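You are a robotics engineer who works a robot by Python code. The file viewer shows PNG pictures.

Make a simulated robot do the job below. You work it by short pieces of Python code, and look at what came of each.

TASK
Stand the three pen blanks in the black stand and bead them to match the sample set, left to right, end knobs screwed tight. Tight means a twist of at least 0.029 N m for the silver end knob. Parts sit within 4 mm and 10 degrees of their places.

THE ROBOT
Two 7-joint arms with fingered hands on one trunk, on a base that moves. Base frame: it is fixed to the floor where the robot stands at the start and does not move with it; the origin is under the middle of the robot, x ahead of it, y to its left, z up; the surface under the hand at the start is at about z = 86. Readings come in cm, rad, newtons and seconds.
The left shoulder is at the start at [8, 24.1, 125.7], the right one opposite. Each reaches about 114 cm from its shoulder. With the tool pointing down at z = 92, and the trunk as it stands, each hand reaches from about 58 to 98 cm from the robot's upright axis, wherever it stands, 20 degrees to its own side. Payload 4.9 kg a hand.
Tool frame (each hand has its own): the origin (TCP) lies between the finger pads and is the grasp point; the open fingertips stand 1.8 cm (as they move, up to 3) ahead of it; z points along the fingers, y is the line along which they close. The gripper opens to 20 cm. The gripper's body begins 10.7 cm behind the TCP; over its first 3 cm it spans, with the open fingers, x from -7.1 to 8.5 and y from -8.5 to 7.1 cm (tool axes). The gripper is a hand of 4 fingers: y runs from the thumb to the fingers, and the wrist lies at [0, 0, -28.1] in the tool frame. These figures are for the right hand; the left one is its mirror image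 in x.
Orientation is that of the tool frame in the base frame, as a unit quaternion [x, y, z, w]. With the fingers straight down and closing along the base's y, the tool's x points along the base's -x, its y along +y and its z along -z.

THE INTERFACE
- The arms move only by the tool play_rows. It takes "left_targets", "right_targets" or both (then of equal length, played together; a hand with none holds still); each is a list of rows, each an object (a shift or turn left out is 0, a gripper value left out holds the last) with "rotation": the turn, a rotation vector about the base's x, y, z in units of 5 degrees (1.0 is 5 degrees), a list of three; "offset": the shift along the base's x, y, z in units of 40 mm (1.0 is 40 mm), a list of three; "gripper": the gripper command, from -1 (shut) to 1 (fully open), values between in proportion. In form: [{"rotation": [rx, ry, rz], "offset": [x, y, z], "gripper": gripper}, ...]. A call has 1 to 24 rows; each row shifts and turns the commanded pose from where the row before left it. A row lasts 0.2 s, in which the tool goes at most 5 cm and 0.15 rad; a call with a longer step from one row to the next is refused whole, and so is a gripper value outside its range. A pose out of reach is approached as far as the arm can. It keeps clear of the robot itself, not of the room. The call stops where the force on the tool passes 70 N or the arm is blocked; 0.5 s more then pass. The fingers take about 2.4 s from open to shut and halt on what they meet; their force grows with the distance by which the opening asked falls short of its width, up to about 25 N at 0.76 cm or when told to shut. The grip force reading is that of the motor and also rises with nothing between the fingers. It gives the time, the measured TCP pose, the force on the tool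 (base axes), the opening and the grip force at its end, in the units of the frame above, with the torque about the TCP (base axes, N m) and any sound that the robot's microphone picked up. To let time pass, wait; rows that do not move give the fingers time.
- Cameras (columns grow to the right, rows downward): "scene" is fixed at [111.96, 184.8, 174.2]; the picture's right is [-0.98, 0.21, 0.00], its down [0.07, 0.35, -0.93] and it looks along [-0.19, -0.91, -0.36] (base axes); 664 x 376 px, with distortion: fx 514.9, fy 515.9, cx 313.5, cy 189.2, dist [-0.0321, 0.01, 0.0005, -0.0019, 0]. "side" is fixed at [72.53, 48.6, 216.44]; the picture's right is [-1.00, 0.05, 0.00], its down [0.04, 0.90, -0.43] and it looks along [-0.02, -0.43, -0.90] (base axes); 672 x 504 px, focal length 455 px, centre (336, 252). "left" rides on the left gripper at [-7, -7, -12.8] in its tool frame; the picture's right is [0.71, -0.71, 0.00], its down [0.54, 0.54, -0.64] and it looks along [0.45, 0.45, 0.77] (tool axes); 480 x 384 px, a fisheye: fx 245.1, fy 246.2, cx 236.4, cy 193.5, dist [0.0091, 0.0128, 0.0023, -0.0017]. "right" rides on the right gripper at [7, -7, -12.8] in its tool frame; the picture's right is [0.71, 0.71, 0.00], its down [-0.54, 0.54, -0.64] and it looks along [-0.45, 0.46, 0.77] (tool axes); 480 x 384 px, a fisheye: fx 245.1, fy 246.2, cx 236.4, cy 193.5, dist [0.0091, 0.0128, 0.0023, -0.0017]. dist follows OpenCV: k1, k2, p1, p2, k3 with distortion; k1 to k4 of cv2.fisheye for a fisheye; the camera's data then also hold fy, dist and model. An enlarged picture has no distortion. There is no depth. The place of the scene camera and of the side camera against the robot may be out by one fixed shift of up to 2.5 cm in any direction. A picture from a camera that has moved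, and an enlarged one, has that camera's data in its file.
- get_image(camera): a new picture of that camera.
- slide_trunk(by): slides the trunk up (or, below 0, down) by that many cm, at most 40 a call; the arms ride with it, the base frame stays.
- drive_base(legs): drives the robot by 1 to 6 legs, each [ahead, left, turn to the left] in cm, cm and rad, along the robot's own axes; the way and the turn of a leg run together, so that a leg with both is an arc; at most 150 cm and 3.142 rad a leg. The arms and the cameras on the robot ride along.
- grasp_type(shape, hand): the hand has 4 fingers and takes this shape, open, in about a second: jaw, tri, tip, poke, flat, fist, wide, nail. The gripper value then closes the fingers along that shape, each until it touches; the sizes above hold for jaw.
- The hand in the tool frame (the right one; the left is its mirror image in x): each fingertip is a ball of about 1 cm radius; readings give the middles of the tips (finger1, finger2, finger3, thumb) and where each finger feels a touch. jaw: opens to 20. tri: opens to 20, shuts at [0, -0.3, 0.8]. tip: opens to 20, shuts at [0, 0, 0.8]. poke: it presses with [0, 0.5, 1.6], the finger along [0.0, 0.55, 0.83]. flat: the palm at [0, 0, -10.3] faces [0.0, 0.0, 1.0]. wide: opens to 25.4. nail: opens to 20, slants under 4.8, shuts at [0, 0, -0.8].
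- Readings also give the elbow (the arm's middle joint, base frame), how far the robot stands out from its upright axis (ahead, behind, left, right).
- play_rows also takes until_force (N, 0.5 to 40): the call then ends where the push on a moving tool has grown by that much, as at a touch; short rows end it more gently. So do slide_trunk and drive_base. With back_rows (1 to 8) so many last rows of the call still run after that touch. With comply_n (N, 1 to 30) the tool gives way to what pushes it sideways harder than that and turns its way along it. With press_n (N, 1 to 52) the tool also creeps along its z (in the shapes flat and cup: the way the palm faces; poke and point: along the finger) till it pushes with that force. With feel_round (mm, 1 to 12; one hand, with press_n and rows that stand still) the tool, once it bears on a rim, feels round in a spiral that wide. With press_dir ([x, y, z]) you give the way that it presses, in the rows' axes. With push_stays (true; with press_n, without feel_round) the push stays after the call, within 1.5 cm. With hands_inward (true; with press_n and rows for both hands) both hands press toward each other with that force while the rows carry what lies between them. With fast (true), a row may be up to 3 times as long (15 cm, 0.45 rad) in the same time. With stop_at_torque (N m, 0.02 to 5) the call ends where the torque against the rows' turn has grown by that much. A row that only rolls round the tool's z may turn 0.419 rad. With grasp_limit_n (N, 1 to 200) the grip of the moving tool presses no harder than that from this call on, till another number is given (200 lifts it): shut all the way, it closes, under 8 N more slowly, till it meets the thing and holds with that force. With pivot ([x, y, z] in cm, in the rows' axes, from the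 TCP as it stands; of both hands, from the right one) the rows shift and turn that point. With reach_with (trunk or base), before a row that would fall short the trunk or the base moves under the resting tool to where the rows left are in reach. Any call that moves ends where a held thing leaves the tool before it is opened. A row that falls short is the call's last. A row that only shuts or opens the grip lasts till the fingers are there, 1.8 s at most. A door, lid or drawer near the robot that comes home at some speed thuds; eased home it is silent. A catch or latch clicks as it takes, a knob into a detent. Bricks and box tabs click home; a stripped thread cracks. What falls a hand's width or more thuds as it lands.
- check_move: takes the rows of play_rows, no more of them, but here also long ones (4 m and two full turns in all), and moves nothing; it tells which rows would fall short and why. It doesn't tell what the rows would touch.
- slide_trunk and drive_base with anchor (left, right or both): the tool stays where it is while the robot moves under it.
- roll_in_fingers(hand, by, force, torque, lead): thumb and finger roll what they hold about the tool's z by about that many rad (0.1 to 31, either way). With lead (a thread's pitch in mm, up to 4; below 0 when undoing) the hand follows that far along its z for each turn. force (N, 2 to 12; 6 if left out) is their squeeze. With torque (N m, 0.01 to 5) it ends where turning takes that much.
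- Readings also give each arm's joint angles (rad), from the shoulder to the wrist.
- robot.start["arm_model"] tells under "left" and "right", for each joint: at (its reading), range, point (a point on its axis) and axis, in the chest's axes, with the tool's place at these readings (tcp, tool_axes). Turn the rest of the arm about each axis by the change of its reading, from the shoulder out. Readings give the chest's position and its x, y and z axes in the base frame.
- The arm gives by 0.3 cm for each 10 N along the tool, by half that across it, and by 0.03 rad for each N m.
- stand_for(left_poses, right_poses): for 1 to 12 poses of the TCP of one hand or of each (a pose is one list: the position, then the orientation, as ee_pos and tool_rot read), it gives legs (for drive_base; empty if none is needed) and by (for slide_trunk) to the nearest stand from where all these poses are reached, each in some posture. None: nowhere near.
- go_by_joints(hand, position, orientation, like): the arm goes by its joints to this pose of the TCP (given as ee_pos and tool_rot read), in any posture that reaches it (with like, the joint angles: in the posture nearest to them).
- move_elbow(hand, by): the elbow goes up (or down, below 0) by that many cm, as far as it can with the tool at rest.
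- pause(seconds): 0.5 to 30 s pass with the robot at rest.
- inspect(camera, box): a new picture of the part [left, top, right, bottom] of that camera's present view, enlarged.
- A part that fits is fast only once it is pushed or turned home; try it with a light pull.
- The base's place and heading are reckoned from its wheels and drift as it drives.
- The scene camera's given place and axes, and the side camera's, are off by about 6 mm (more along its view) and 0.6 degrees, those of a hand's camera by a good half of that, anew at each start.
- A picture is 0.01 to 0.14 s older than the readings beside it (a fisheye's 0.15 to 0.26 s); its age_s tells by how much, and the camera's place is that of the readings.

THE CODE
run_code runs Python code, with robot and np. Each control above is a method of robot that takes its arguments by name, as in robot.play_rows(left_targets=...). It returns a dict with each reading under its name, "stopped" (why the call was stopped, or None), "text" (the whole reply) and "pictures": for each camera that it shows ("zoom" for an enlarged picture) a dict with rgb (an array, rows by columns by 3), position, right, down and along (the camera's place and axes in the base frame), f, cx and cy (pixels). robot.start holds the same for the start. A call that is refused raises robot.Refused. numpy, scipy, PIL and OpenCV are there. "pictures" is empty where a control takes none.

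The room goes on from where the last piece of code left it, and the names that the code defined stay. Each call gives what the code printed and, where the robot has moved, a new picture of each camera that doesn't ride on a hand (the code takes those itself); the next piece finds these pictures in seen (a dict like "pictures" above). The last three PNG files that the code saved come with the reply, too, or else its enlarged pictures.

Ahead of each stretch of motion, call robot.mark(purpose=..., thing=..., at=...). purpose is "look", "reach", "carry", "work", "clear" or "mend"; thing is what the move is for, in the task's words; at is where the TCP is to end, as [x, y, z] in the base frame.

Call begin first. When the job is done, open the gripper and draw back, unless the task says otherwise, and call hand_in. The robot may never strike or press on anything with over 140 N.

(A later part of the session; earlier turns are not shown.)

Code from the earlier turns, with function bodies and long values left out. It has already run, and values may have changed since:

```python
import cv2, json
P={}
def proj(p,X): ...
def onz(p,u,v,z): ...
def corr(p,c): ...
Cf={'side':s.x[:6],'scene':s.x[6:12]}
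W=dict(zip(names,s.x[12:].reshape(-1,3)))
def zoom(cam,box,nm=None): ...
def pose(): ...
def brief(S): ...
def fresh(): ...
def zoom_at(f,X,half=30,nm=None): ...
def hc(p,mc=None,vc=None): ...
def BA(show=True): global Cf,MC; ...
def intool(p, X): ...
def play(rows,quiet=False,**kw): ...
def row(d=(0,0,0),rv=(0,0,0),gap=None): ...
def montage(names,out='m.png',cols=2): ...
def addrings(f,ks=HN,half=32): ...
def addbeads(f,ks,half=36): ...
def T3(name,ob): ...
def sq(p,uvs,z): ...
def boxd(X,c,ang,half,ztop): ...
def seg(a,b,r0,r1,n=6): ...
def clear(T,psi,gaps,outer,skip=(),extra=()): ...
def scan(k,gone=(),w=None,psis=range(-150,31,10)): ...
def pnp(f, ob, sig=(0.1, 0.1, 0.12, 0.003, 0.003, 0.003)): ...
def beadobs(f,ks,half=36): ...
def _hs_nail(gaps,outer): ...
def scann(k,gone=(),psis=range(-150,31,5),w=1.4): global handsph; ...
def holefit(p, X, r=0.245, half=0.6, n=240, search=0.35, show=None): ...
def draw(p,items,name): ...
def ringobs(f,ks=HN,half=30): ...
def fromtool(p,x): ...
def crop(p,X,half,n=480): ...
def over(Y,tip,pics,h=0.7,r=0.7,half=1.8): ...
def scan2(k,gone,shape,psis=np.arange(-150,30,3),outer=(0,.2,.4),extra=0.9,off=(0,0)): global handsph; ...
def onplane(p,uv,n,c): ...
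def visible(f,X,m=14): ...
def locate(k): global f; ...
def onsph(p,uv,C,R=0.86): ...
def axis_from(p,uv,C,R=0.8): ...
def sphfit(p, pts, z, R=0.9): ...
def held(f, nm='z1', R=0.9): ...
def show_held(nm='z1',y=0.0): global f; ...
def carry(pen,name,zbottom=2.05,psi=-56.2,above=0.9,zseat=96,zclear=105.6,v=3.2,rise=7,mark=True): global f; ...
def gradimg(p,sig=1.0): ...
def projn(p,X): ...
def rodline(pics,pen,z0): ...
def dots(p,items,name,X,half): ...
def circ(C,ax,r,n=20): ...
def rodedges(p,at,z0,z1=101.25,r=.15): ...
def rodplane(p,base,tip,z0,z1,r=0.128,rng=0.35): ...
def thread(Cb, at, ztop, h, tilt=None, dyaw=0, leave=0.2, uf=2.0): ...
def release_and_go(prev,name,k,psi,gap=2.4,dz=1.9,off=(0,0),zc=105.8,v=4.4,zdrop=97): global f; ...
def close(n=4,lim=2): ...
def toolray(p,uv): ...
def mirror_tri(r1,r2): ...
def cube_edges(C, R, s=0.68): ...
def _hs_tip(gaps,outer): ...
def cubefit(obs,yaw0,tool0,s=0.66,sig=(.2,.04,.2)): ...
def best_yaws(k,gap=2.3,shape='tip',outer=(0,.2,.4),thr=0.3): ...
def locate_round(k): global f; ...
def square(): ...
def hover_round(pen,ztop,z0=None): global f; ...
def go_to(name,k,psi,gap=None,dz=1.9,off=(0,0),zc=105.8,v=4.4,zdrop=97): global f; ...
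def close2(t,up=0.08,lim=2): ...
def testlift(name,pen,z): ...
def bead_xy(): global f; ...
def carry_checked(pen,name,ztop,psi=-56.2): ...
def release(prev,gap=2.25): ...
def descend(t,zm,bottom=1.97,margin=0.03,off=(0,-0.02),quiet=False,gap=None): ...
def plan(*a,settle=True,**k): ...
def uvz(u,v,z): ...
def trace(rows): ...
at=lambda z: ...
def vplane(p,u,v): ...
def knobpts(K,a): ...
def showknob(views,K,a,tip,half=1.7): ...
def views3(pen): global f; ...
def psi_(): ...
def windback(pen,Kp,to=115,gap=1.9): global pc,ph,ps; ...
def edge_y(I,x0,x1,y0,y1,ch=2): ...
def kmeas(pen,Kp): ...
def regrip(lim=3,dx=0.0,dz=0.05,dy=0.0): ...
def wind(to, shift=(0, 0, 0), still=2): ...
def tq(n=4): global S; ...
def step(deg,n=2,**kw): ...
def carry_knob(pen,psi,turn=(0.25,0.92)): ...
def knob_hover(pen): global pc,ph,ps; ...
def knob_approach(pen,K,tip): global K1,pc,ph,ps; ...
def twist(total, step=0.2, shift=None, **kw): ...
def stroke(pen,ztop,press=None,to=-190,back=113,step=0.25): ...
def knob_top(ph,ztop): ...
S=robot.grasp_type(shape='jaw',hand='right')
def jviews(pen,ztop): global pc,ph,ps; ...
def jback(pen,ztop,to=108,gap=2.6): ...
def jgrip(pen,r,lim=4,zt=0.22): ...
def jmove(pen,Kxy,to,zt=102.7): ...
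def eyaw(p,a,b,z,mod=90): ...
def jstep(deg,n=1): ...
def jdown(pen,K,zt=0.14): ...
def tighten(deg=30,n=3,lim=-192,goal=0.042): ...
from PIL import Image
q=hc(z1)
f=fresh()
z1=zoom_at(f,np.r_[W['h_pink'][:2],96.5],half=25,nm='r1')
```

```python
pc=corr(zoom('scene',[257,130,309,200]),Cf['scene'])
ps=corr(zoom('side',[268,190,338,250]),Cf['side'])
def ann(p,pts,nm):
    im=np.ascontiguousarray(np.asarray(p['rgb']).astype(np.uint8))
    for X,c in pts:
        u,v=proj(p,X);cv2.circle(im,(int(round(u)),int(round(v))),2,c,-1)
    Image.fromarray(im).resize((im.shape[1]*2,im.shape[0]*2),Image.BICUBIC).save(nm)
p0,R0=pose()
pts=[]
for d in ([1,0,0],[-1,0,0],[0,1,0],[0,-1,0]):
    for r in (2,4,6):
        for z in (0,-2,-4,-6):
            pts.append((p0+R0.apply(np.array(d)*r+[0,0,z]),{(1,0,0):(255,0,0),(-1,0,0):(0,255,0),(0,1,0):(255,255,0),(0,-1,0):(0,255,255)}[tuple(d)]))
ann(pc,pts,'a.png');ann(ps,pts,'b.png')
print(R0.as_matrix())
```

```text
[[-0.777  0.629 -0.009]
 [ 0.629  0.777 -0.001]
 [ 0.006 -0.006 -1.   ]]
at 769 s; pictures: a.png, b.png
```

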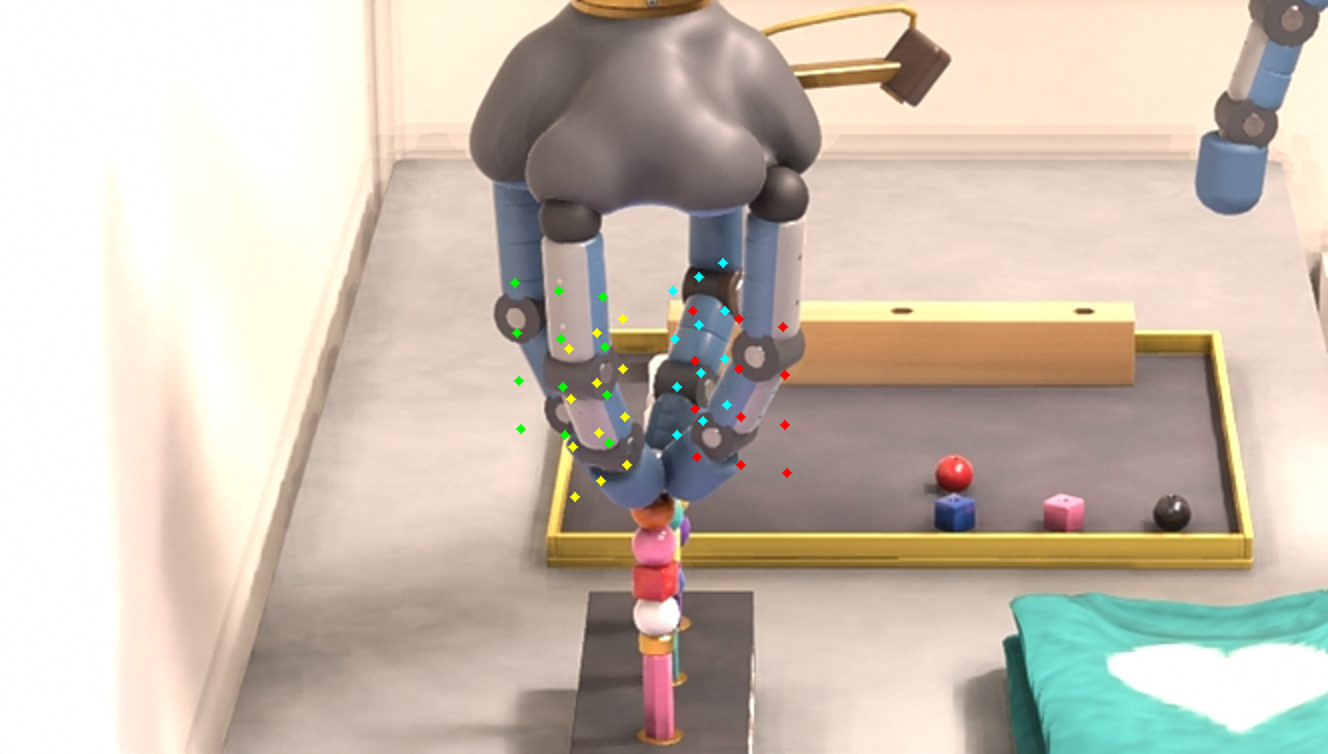

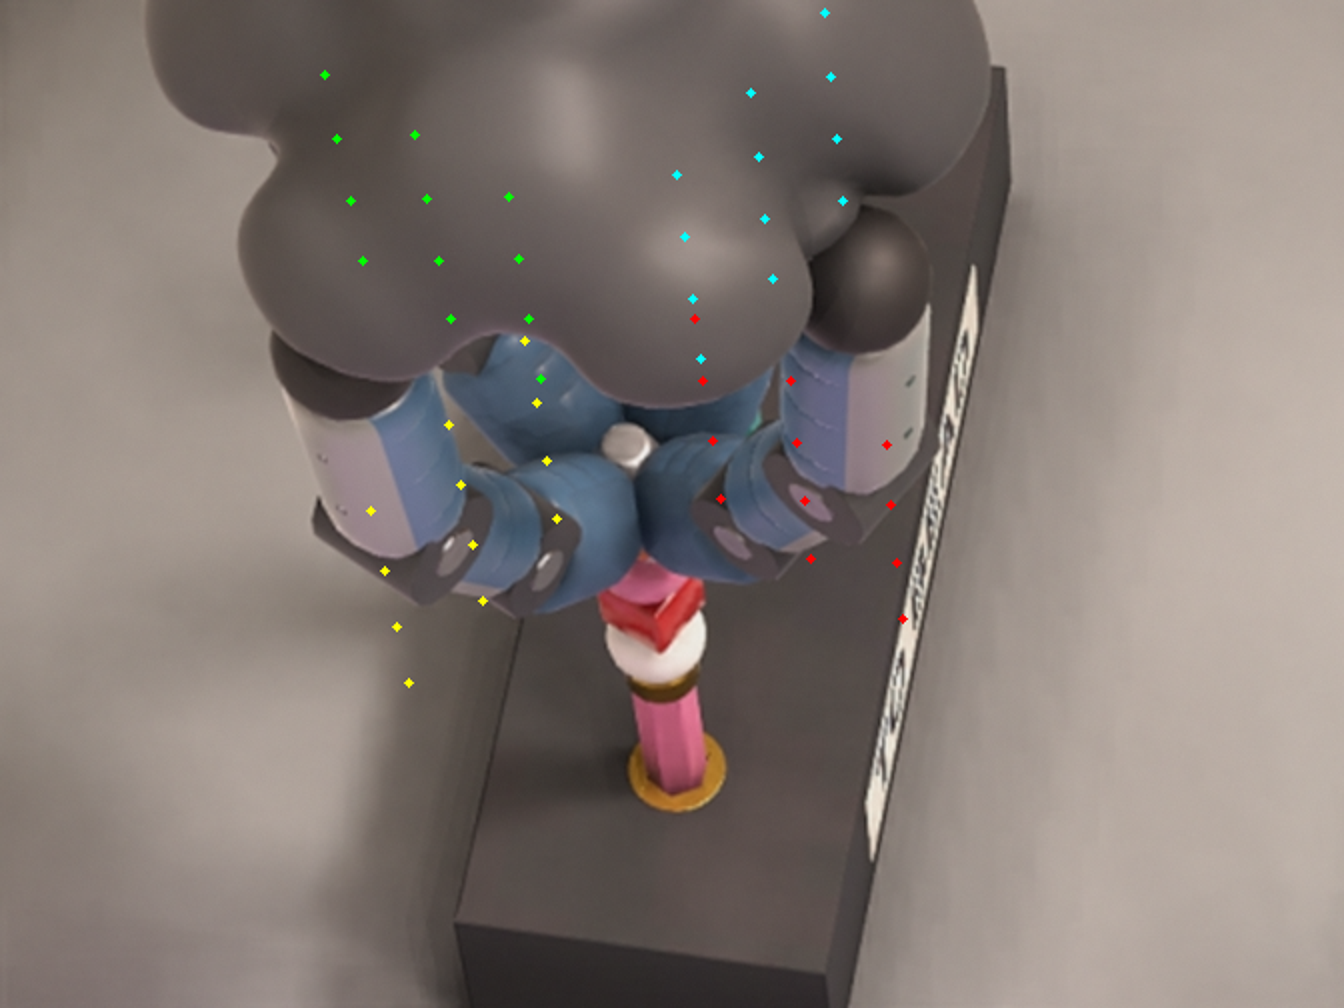

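```python
p0,R0=pose()
robot.mark(purpose='reach',thing='red cube bead',at=[float(W['h_pink'][0]),float(W['h_pink'][1]),97.8])
d=np.radians(-62-psi_())
play([row(gap=1.7),row(gap=2.8)]+[row([0,0,-0.3],rv=[0,0,d/3])]*3+[row(),row()],quiet=True)
brief(S)
f=fresh();pnp(f,ringobs(f))
z1=zoom_at(f,np.r_[W['h_pink'][:2],98.5],half=40,nm='r1')
Image.fromarray(np.asarray(z1['rgb']).astype(np.uint8)).resize((960,960),Image.BICUBIC).save('r1.png')
u,v=proj(corr(seen['side'],Cf['side']),np.r_[W['h_pink'][:2],96.5]);ps=corr(zoom('side',[u-12,v-12,u+12,v+12]),Cf['side'])
u,v=proj(corr(seen['scene'],Cf['scene']),np.r_[W['h_pink'][:2],96.5]);pc=corr(zoom('scene',[u-14,v-14,u+14,v+14]),Cf['scene'])
P['a']=crop(ps,np.r_[W['h_pink'][:2],97],2.5);P['b']=crop(pc,np.r_[W['h_pink'][:2],98],4)
montage(['a','b'],'m.png')
```

```text
t 771.9 pos [80.11, -18.58, 101.72] yaw -62.0 z-axis [-0.003  0.002 -1.   ] F [-1.2, 0.6, 0.3] T [0.01, 0.05, -0.03] gap 2.72 grip 0.0 stopped None
  tips [[2.33, -0.03, 0.82], [-0.06, 2.43, 0.79], [-2.39, 0.08, 0.84], [0.03, -2.46, 0.74]] q [0.569, 1.536, -1.417, 1.37, 1.504, -1.712, 0.305] chest [0.63, 0.04, 125.54]
  extra {'left_mean force': [-0.01, -0.15, -0.2], 'right_mean force': [-0.09, -0.18, -0.18], "right joints allow a turn about the tool's z of": [2.793, -3.142]}
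view [ 0.003 -0.035 -0.1  ] [-0.385  0.433  2.807] rms 0.37
at 772 s; pictures: scene, side, r1.png, m.png
```

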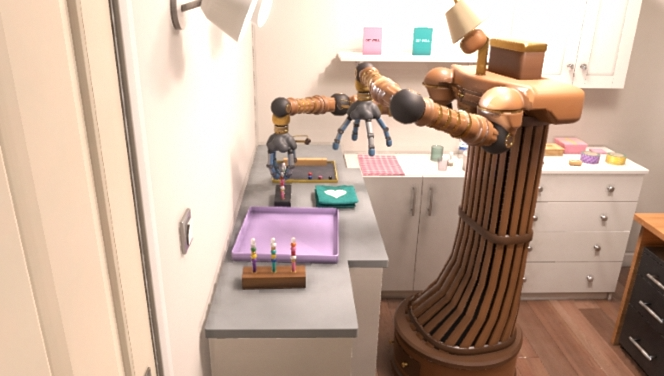

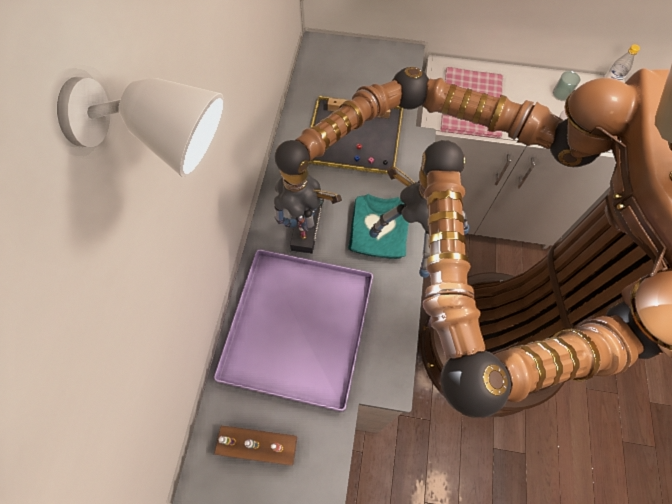

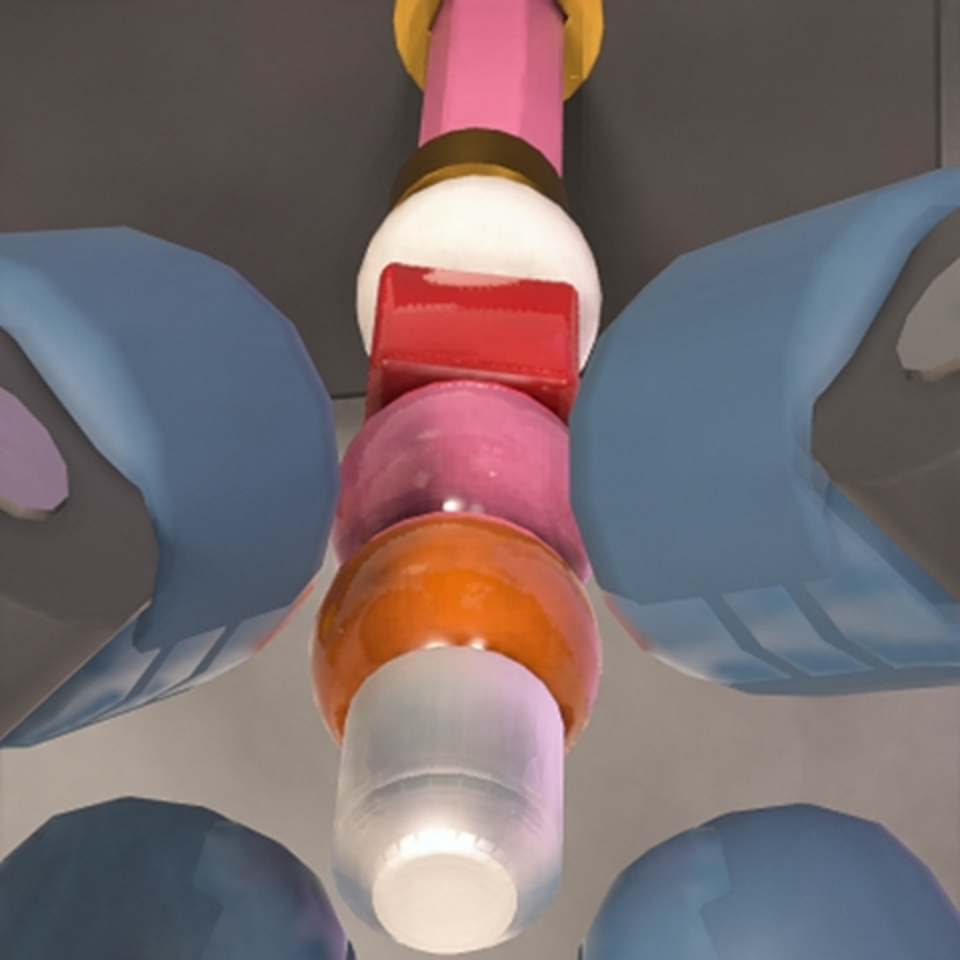

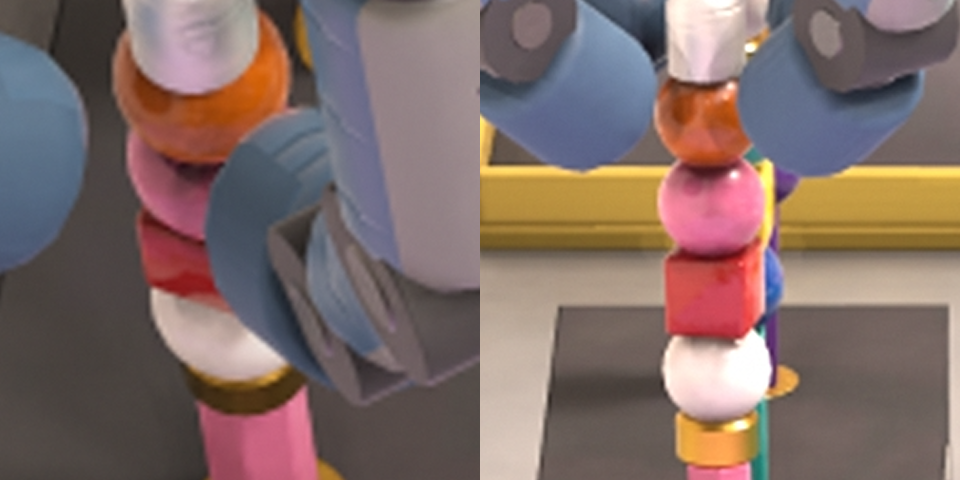

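```python
q=hc(z1)
print('bottom edge',eyaw(q,(392/2,264/2),(572/2,283/2),96.42),'top edge',eyaw(q,(385/2,363/2),(568/2,383/2),97.62))
A,B=onz(q,384/2,263/2,96.42),onz(q,578/2,283/2,96.42);mid=(A+B)/2;e=(B-A)/np.linalg.norm(B-A);n=np.cross([0,0,1],e)
if n@(np.r_[W['h_pink'][:2],96.42]-mid)<0:n=-n
Cc=mid+n*0.63;print(np.linalg.norm(B-A),Cc,intool(f,Cc+[0,0,0.6]))
Kt=onz(q,444/2,898/2,102.48);print(Kt,intool(f,Kt))
print('socket',intool(f,np.r_[W['h_pink'][:2],97.0]))
```

```text
bottom edge (np.float64(-11.9), np.float64(1.26)) top edge (np.float64(-12.3), np.float64(1.23))
1.3625570299113894 [ 80.084 -18.515  96.42 ] [ 0.056 -0.132  4.7  ]
[ 80.135 -18.566 102.48 ] [ 0.007 -0.111 -0.761]
socket [ 0.194 -0.123  4.72 ]
at 772 s; pictures: none, as the robot has not moved
```

```python
p0,R0=pose();t=intool(f,Cc+[0,0,0.63]);d=R0.apply([t[0]-0.04,t[1]+0.065,0]);d[2]=0;L=t[2]-0.8
a=np.radians(-70-psi_())
play([row(d+[0,0,-0.5],rv=[0,0,a/3])]+[row([0,0,-(L-1.0)/6],rv=[0,0,a/3])]*2+[row([0,0,-(L-1.0)/6])]*4+[row([0,0,-0.35]),row([0,0,-0.15])],until_force=2,quiet=True)
brief(S)
if not S['stopped'] and not S.get('right_touch'):
    robot.mark(purpose='work',thing='red cube bead',at=list(S['right_ee_pos']))
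    play([dict(row([0,0,0.001]),gripper=-1)]*4,grasp_limit_n=6,quiet=True)
    brief(S)
f=fresh();pnp(f,ringobs(f))
Image.fromarray(f['rgb']).resize((960,768)).save('hand.png')
u,v=proj(corr(seen['scene'],Cf['scene']),np.r_[W['h_pink'][:2],97]);pc=corr(zoom('scene',[u-20,v-22,u+20,v+10],'sc'),Cf['scene'])
```

```text
t 774.1 pos [79.97, -18.63, 97.92] yaw -70.0 z-axis [-0.008  0.006 -1.   ] F [-0.2, -0.5, -0.1] T [-0.02, 0.01, -0.02] gap 2.72 grip 0.1 stopped None
  tips [[2.33, -0.03, 0.82], [-0.06, 2.43, 0.79], [-2.39, 0.08, 0.84], [0.03, -2.46, 0.74]] q [0.572, 1.482, -1.435, 1.374, 1.459, -1.686, 0.438] chest [0.63, 0.04, 125.54]
  extra {"right joints allow a turn about the tool's z of": [2.618, -3.316]}
t 775.6 pos [79.97, -18.64, 97.91] yaw -70.0 z-axis [-0.008  0.006 -1.   ] F [0.5, -0.5, -0.3] T [0.0, -0.02, 0.02] gap 1.62 grip 6.5 stopped None
  tips [[1.68, -0.14, 0.76], [-0.02, 1.73, 0.79], [-1.77, 0.0, 0.82], [0.02, -1.7, 0.81]] q [0.572, 1.48, -1.435, 1.374, 1.459, -1.686, 0.44] chest [0.64, 0.04, 125.54]
  extra {'left_mean force': [0.07, -0.24, -0.04], 'right_mean force': [0.14, -0.06, 0.2], 'right_touch': [[0.93, 0.01, 0.85], [-0.03, 1.12, 0.8], [-1.0, 0.19, 0.8], [-0.12, -0.86, 0.81]], "right joints allow a turn about the tool's z of": [2.618, -3.316]}
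skip h_purple 1.064 0.02 0.44166666666666665
view [-0.013  0.031 -0.127] [0.247 0.98  2.964] rms 0.36
at 776 s; pictures: scene, side, hand.png, sc.png
```

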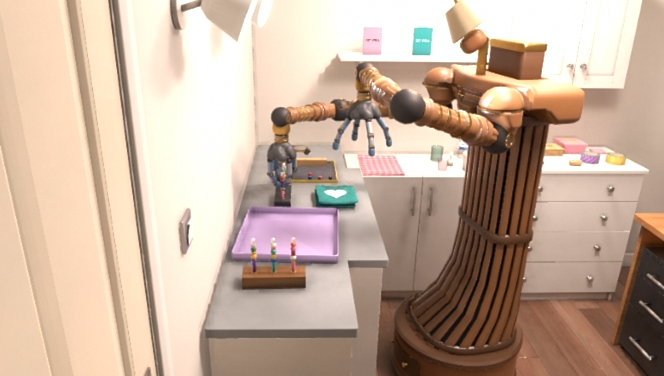

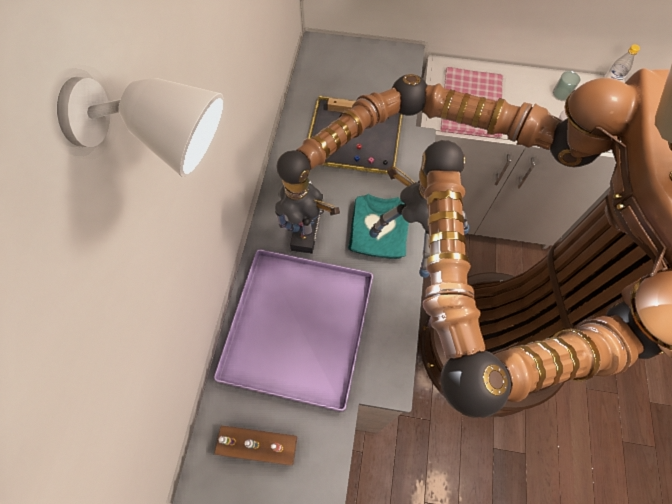

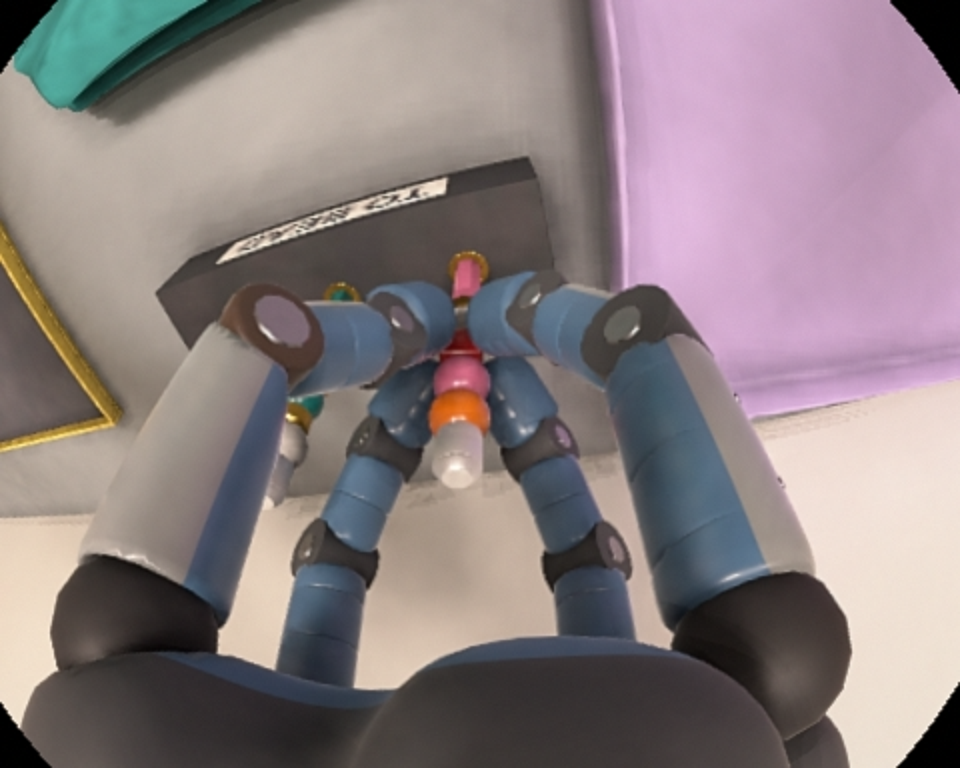

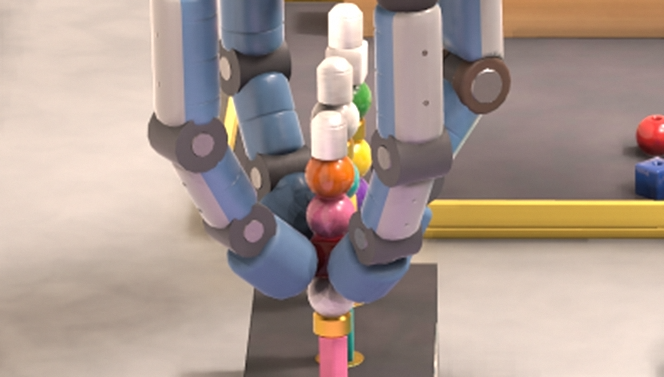

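```python
play([row(rv=[0,0,np.radians(22)/3])]*3+[row()],quiet=True);brief(S)
f=fresh();pnp(f,ringobs(f))
z0=zoom_at(f,np.r_[W['h_pink'][:2],97.0],half=25)
Image.fromarray(np.asarray(z0['rgb']).astype(np.uint8)).resize((960,960),Image.BICUBIC).save('r0.png')
play([row(gap=2.3),row(gap=2.9),row(),row()],quiet=True);brief(S)
f=fresh();pnp(f,ringobs(f))
z1=zoom_at(f,np.r_[W['h_pink'][:2],97.0],half=25)
Image.fromarray(np.asarray(z1['rgb']).astype(np.uint8)).resize((960,960),Image.BICUBIC).save('r1.png')
```

```text
t 776.7 pos [80.02, -18.63, 97.89] yaw -48.1 z-axis [-0.008  0.001 -1.   ] F [0.1, 0.2, 0.5] T [0.01, 0.02, -0.03] gap 1.61 grip 6.1 stopped None
  tips [[1.67, 0.06, 0.82], [-0.17, 1.82, 0.82], [-1.68, -0.2, 0.81], [0.02, -1.7, 0.81]] q [0.572, 1.484, -1.447, 1.374, 1.461, -1.674, 0.059] chest [0.74, -0.17, 125.89]
  extra {'right_touch': [[1.04, 0.25, 0.81], [-0.22, 0.98, 0.8], [-0.97, -0.22, 0.74], [0.23, -0.83, 0.83]], "right joints allow a turn about the tool's z of": [2.967, -2.967]}
view [ 0.014  0.047 -0.064] [0.294 0.219 5.997] rms 0.33
t 778.6 pos [80.15, -18.56, 97.86] yaw -48.2 z-axis [-0.005  0.004 -1.   ] F [-0.2, 0.2, -0.5] T [0.02, 0.01, 0.02] gap 2.85 grip 0.1 stopped None
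  tips [[2.32, 0.05, 0.8], [-0.04, 2.38, 0.89], [-2.31, -0.05, 0.8], [-0.04, -2.35, 0.81]] q [0.572, 1.484, -1.447, 1.374, 1.461, -1.674, 0.061] chest [0.75, -0.17, 125.89]
  extra {'left_mean force': [-0.05, 0.04, 0.14], 'right_mean force': [-0.14, 0.04, 0.1], "right joints allow a turn about the tool's z of": [2.967, -2.967]}
view [ 0.016  0.051 -0.066] [0.585 0.169 4.561] rms 0.31
at 779 s; pictures: scene, side, r0.png, r1.png
```

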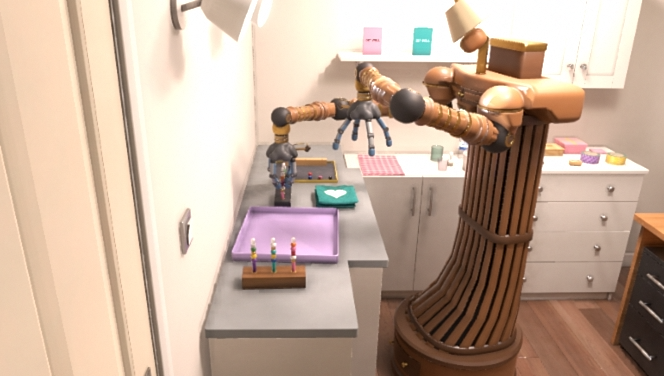

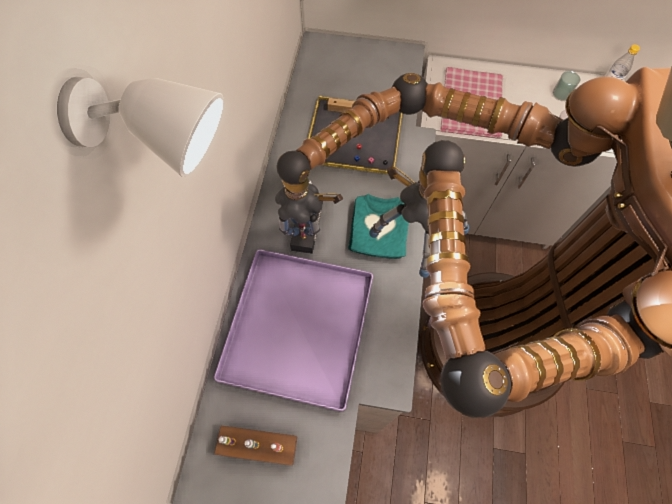

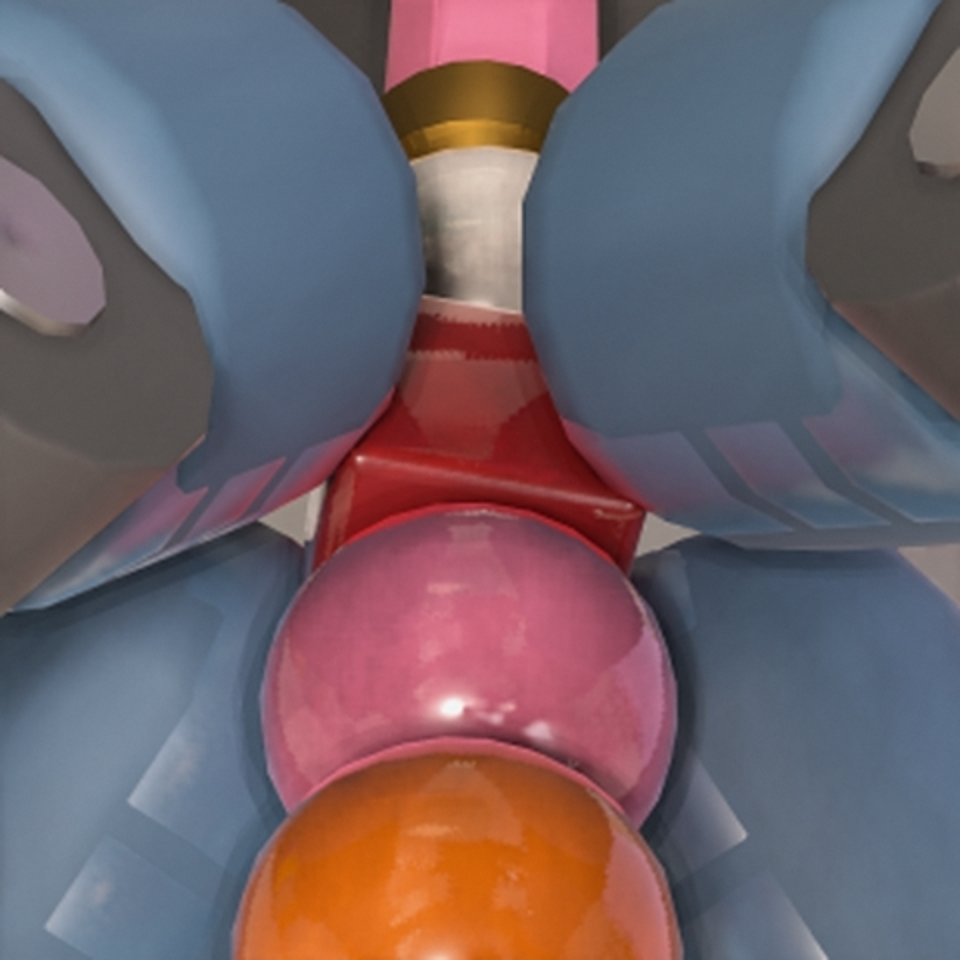

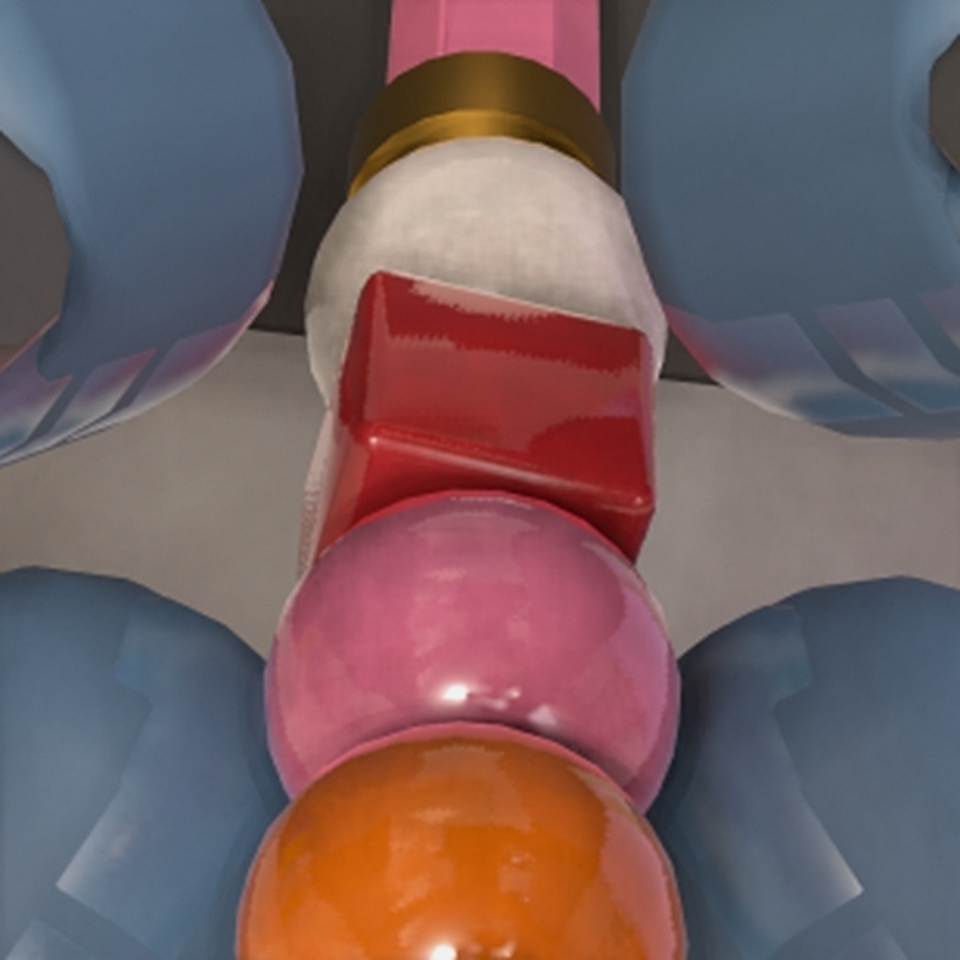

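```python
q0=hc(z0);q=hc(z1)
print('held',eyaw(q0,(360/2,459/2),(632/2,508/2),97.7))
print('bottom edge',eyaw(q,(390/2,272/2),(636/2,329/2),96.42),'top edge',eyaw(q,(376/2,439/2),(640/2,502/2),97.7))
zz=zoom_at(f,np.r_[W['h_pink'][:2],91.5],half=14)
Image.fromarray(np.asarray(zz['rgb']).astype(np.uint8)).resize((960,960),Image.BICUBIC).save('r2.png')
print(W['h_pink'])
```

```text
held (np.float64(-3.9), np.float64(1.22))
bottom edge (np.float64(-6.8), np.float64(1.18)) top edge (np.float64(-7.8), np.float64(1.2))
[ 80.027 -18.389  90.676]
at 779 s; pictures: r2.png
```

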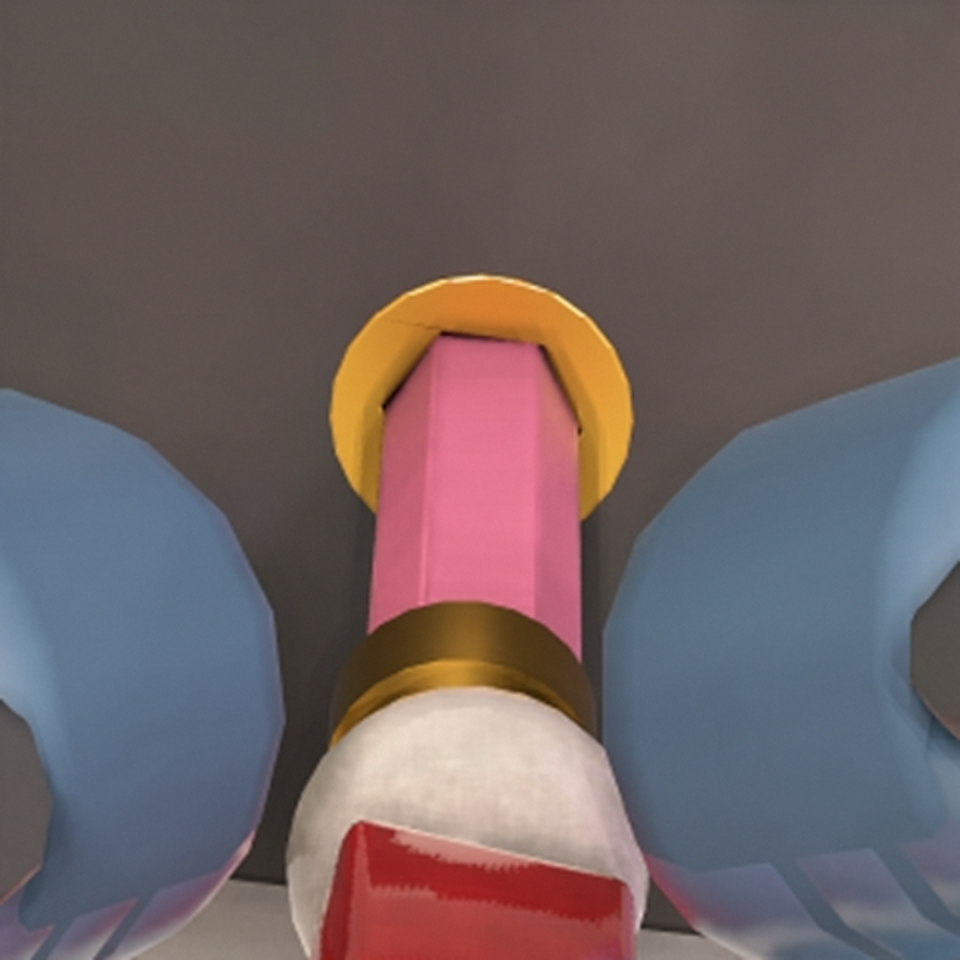

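```python
p0,R0=pose()
robot.mark(purpose='clear',thing='pink pen',at=[float(p0[0]),float(p0[1]),107.5])
play([row([0,0,0.6]),row([0,0,1.2]),row([0,0,1.6]),row([0,0,1.8]),row([0,0,1.8]),row([0,0,1.6]),row([0,0,1.0]),row(),row()],quiet=True);brief(S)
f=fresh();pnp(f,ringobs(f))
Image.fromarray(f['rgb']).resize((960,768)).save('hand.png')
zy=zoom_at(f,np.r_[W['h_teal'][:2],96.3],half=16);zw=zoom_at(f,np.r_[W['h_purple'][:2],100.2],half=16)
P['a']=zy;P['b']=zw
Image.fromarray(np.asarray(zy['rgb']).astype(np.uint8)).resize((960,960),Image.BICUBIC).save('r1.png')
Image.fromarray(np.asarray(zw['rgb']).astype(np.uint8)).resize((960,960),Image.BICUBIC).save('r2.png')
```

```text
t 780.6 pos [80.0, -18.54, 107.49] yaw -48.2 z-axis [-0.005  0.002 -1.   ] F [0.5, 0.3, -0.1] T [0.0, 0.0, 0.02] gap 2.85 grip 0.1 stopped None
  tips [[2.32, 0.05, 0.8], [-0.04, 2.38, 0.89], [-2.31, -0.05, 0.8], [-0.04, -2.35, 0.81]] q [0.559, 1.6, -1.374, 1.347, 1.557, -1.77, 0.061] chest [0.87, -0.11, 125.78]
  extra {'left_mean force': [-0.19, 0.18, 0.19], 'right_mean force': [0.08, -0.16, 0.45], "right joints allow a turn about the tool's z of": [2.967, -2.967]}
view [ 0.1   -0.019 -0.071] [-0.262 -2.134  2.323] rms 0.23
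at 781 s; pictures: scene, side, hand.png, r1.png, r2.png
```

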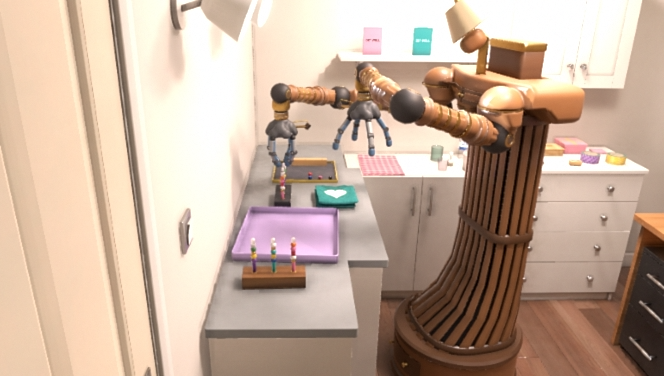

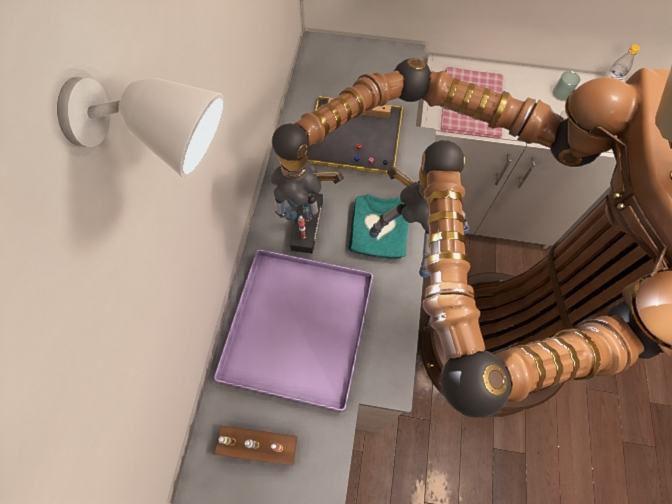

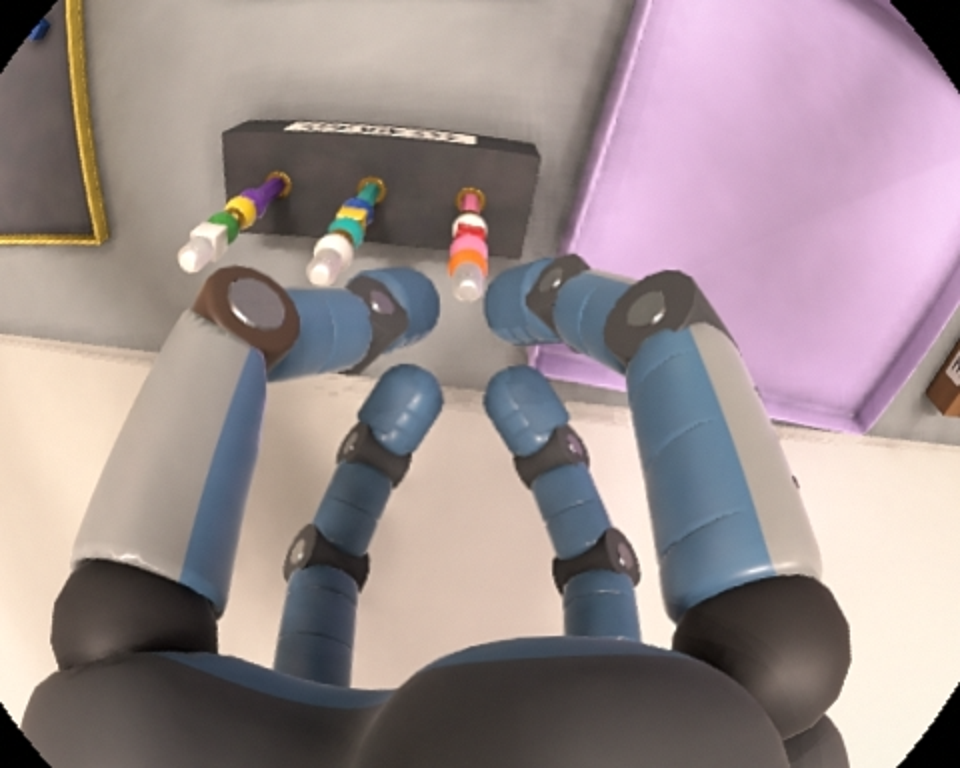

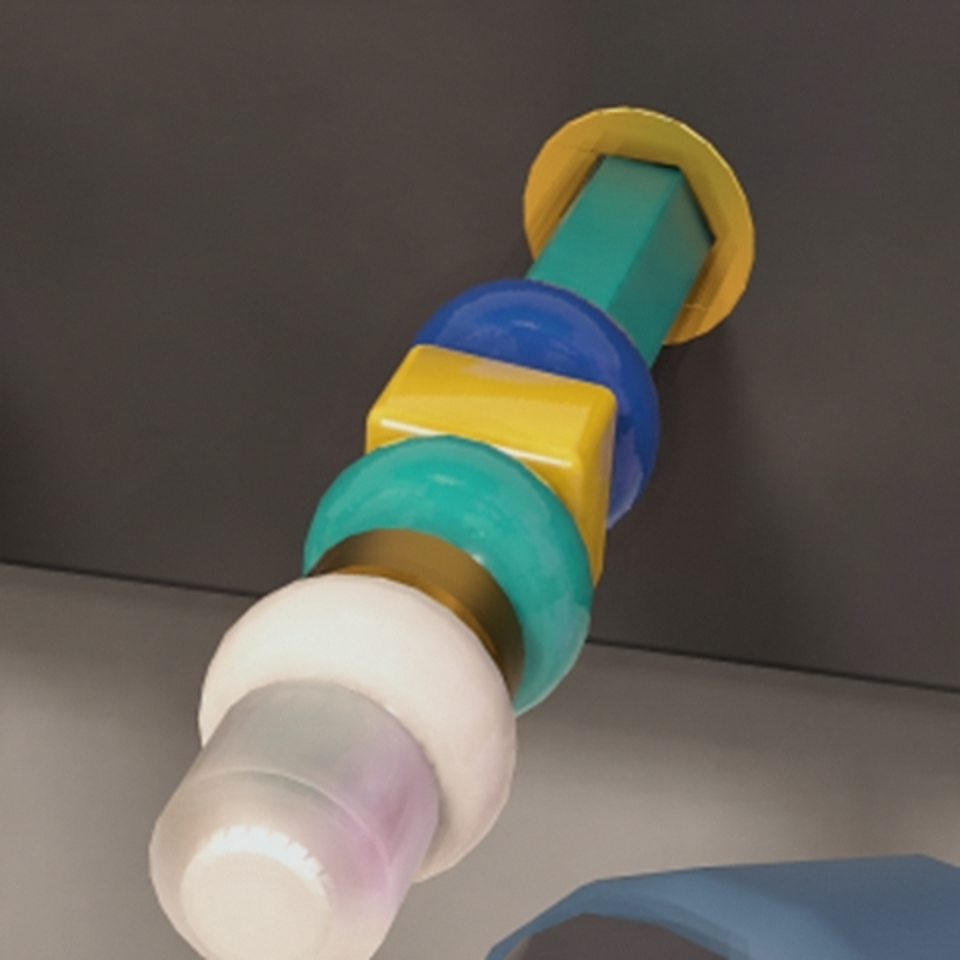

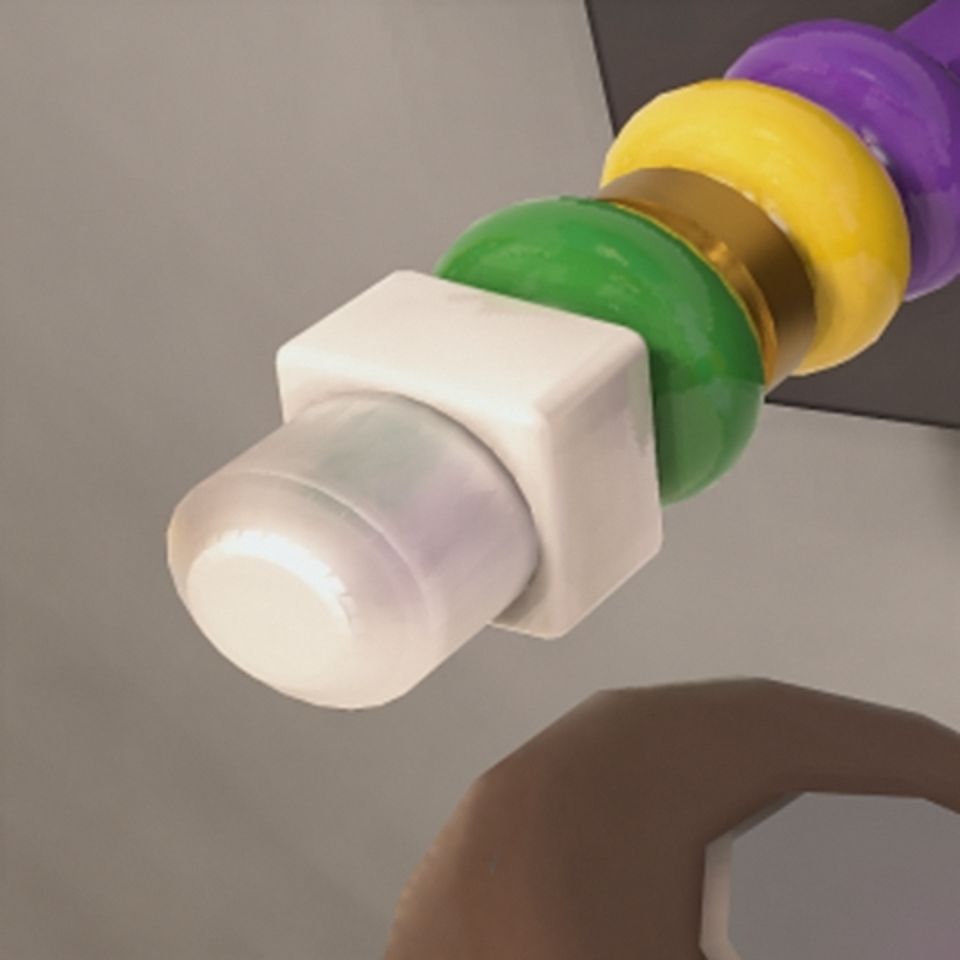

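```python
qy=hc(zy);qw=hc(zw)
print('yellow',eyaw(qy,(425/2,344/2),(603/2,385/2),95.67),eyaw(qy,(383/2,422/2),(570/2,463/2),96.95),'stand edge',eyaw(qy,(0,561/2),(959/2,690/2),90.68))
print('white',eyaw(qw,(410/2,271/2),(628/2,327/2),99.62),eyaw(qw,(650/2,355/2),(662/2,535/2),99.62),'stand edge',eyaw(qw,(770/2,402/2),(959/2,428/2),90.68))
print('teal knob',onz(qy,253/2,905/2,102.48)-W['h_teal'],'purple knob',onz(qw,268/2,612/2,102.48)-W['h_purple'])
zp=zoom_at(f,np.r_[W['h_pink'][:2],98.5],half=34)
Image.fromarray(np.asarray(zp['rgb']).astype(np.uint8)).resize((960,960),Image.BICUBIC).save('r1.png')
za=zoom('right',[80,50,280,160]);Image.fromarray(np.asarray(za['rgb']).astype(np.uint8)[::-1,::-1]).resize((za['rgb'].shape[1]*2,za['rgb'].shape[0]*2),Image.BICUBIC).save('r2.png')
```

```text
yellow (np.float64(-4.8), np.float64(1.19)) (np.float64(-4.4), np.float64(1.2)) stand edge (np.float64(0.4), np.float64(8.07))
white (np.float64(-7.3), np.float64(1.17)) (np.float64(-8.2), np.float64(1.12)) stand edge (np.float64(0.2), np.float64(1.53))
teal knob [-0.042  0.016 11.801] purple knob [-0.292 -0.008 11.809]
at 781 s; pictures: r1.png, r2.png
```

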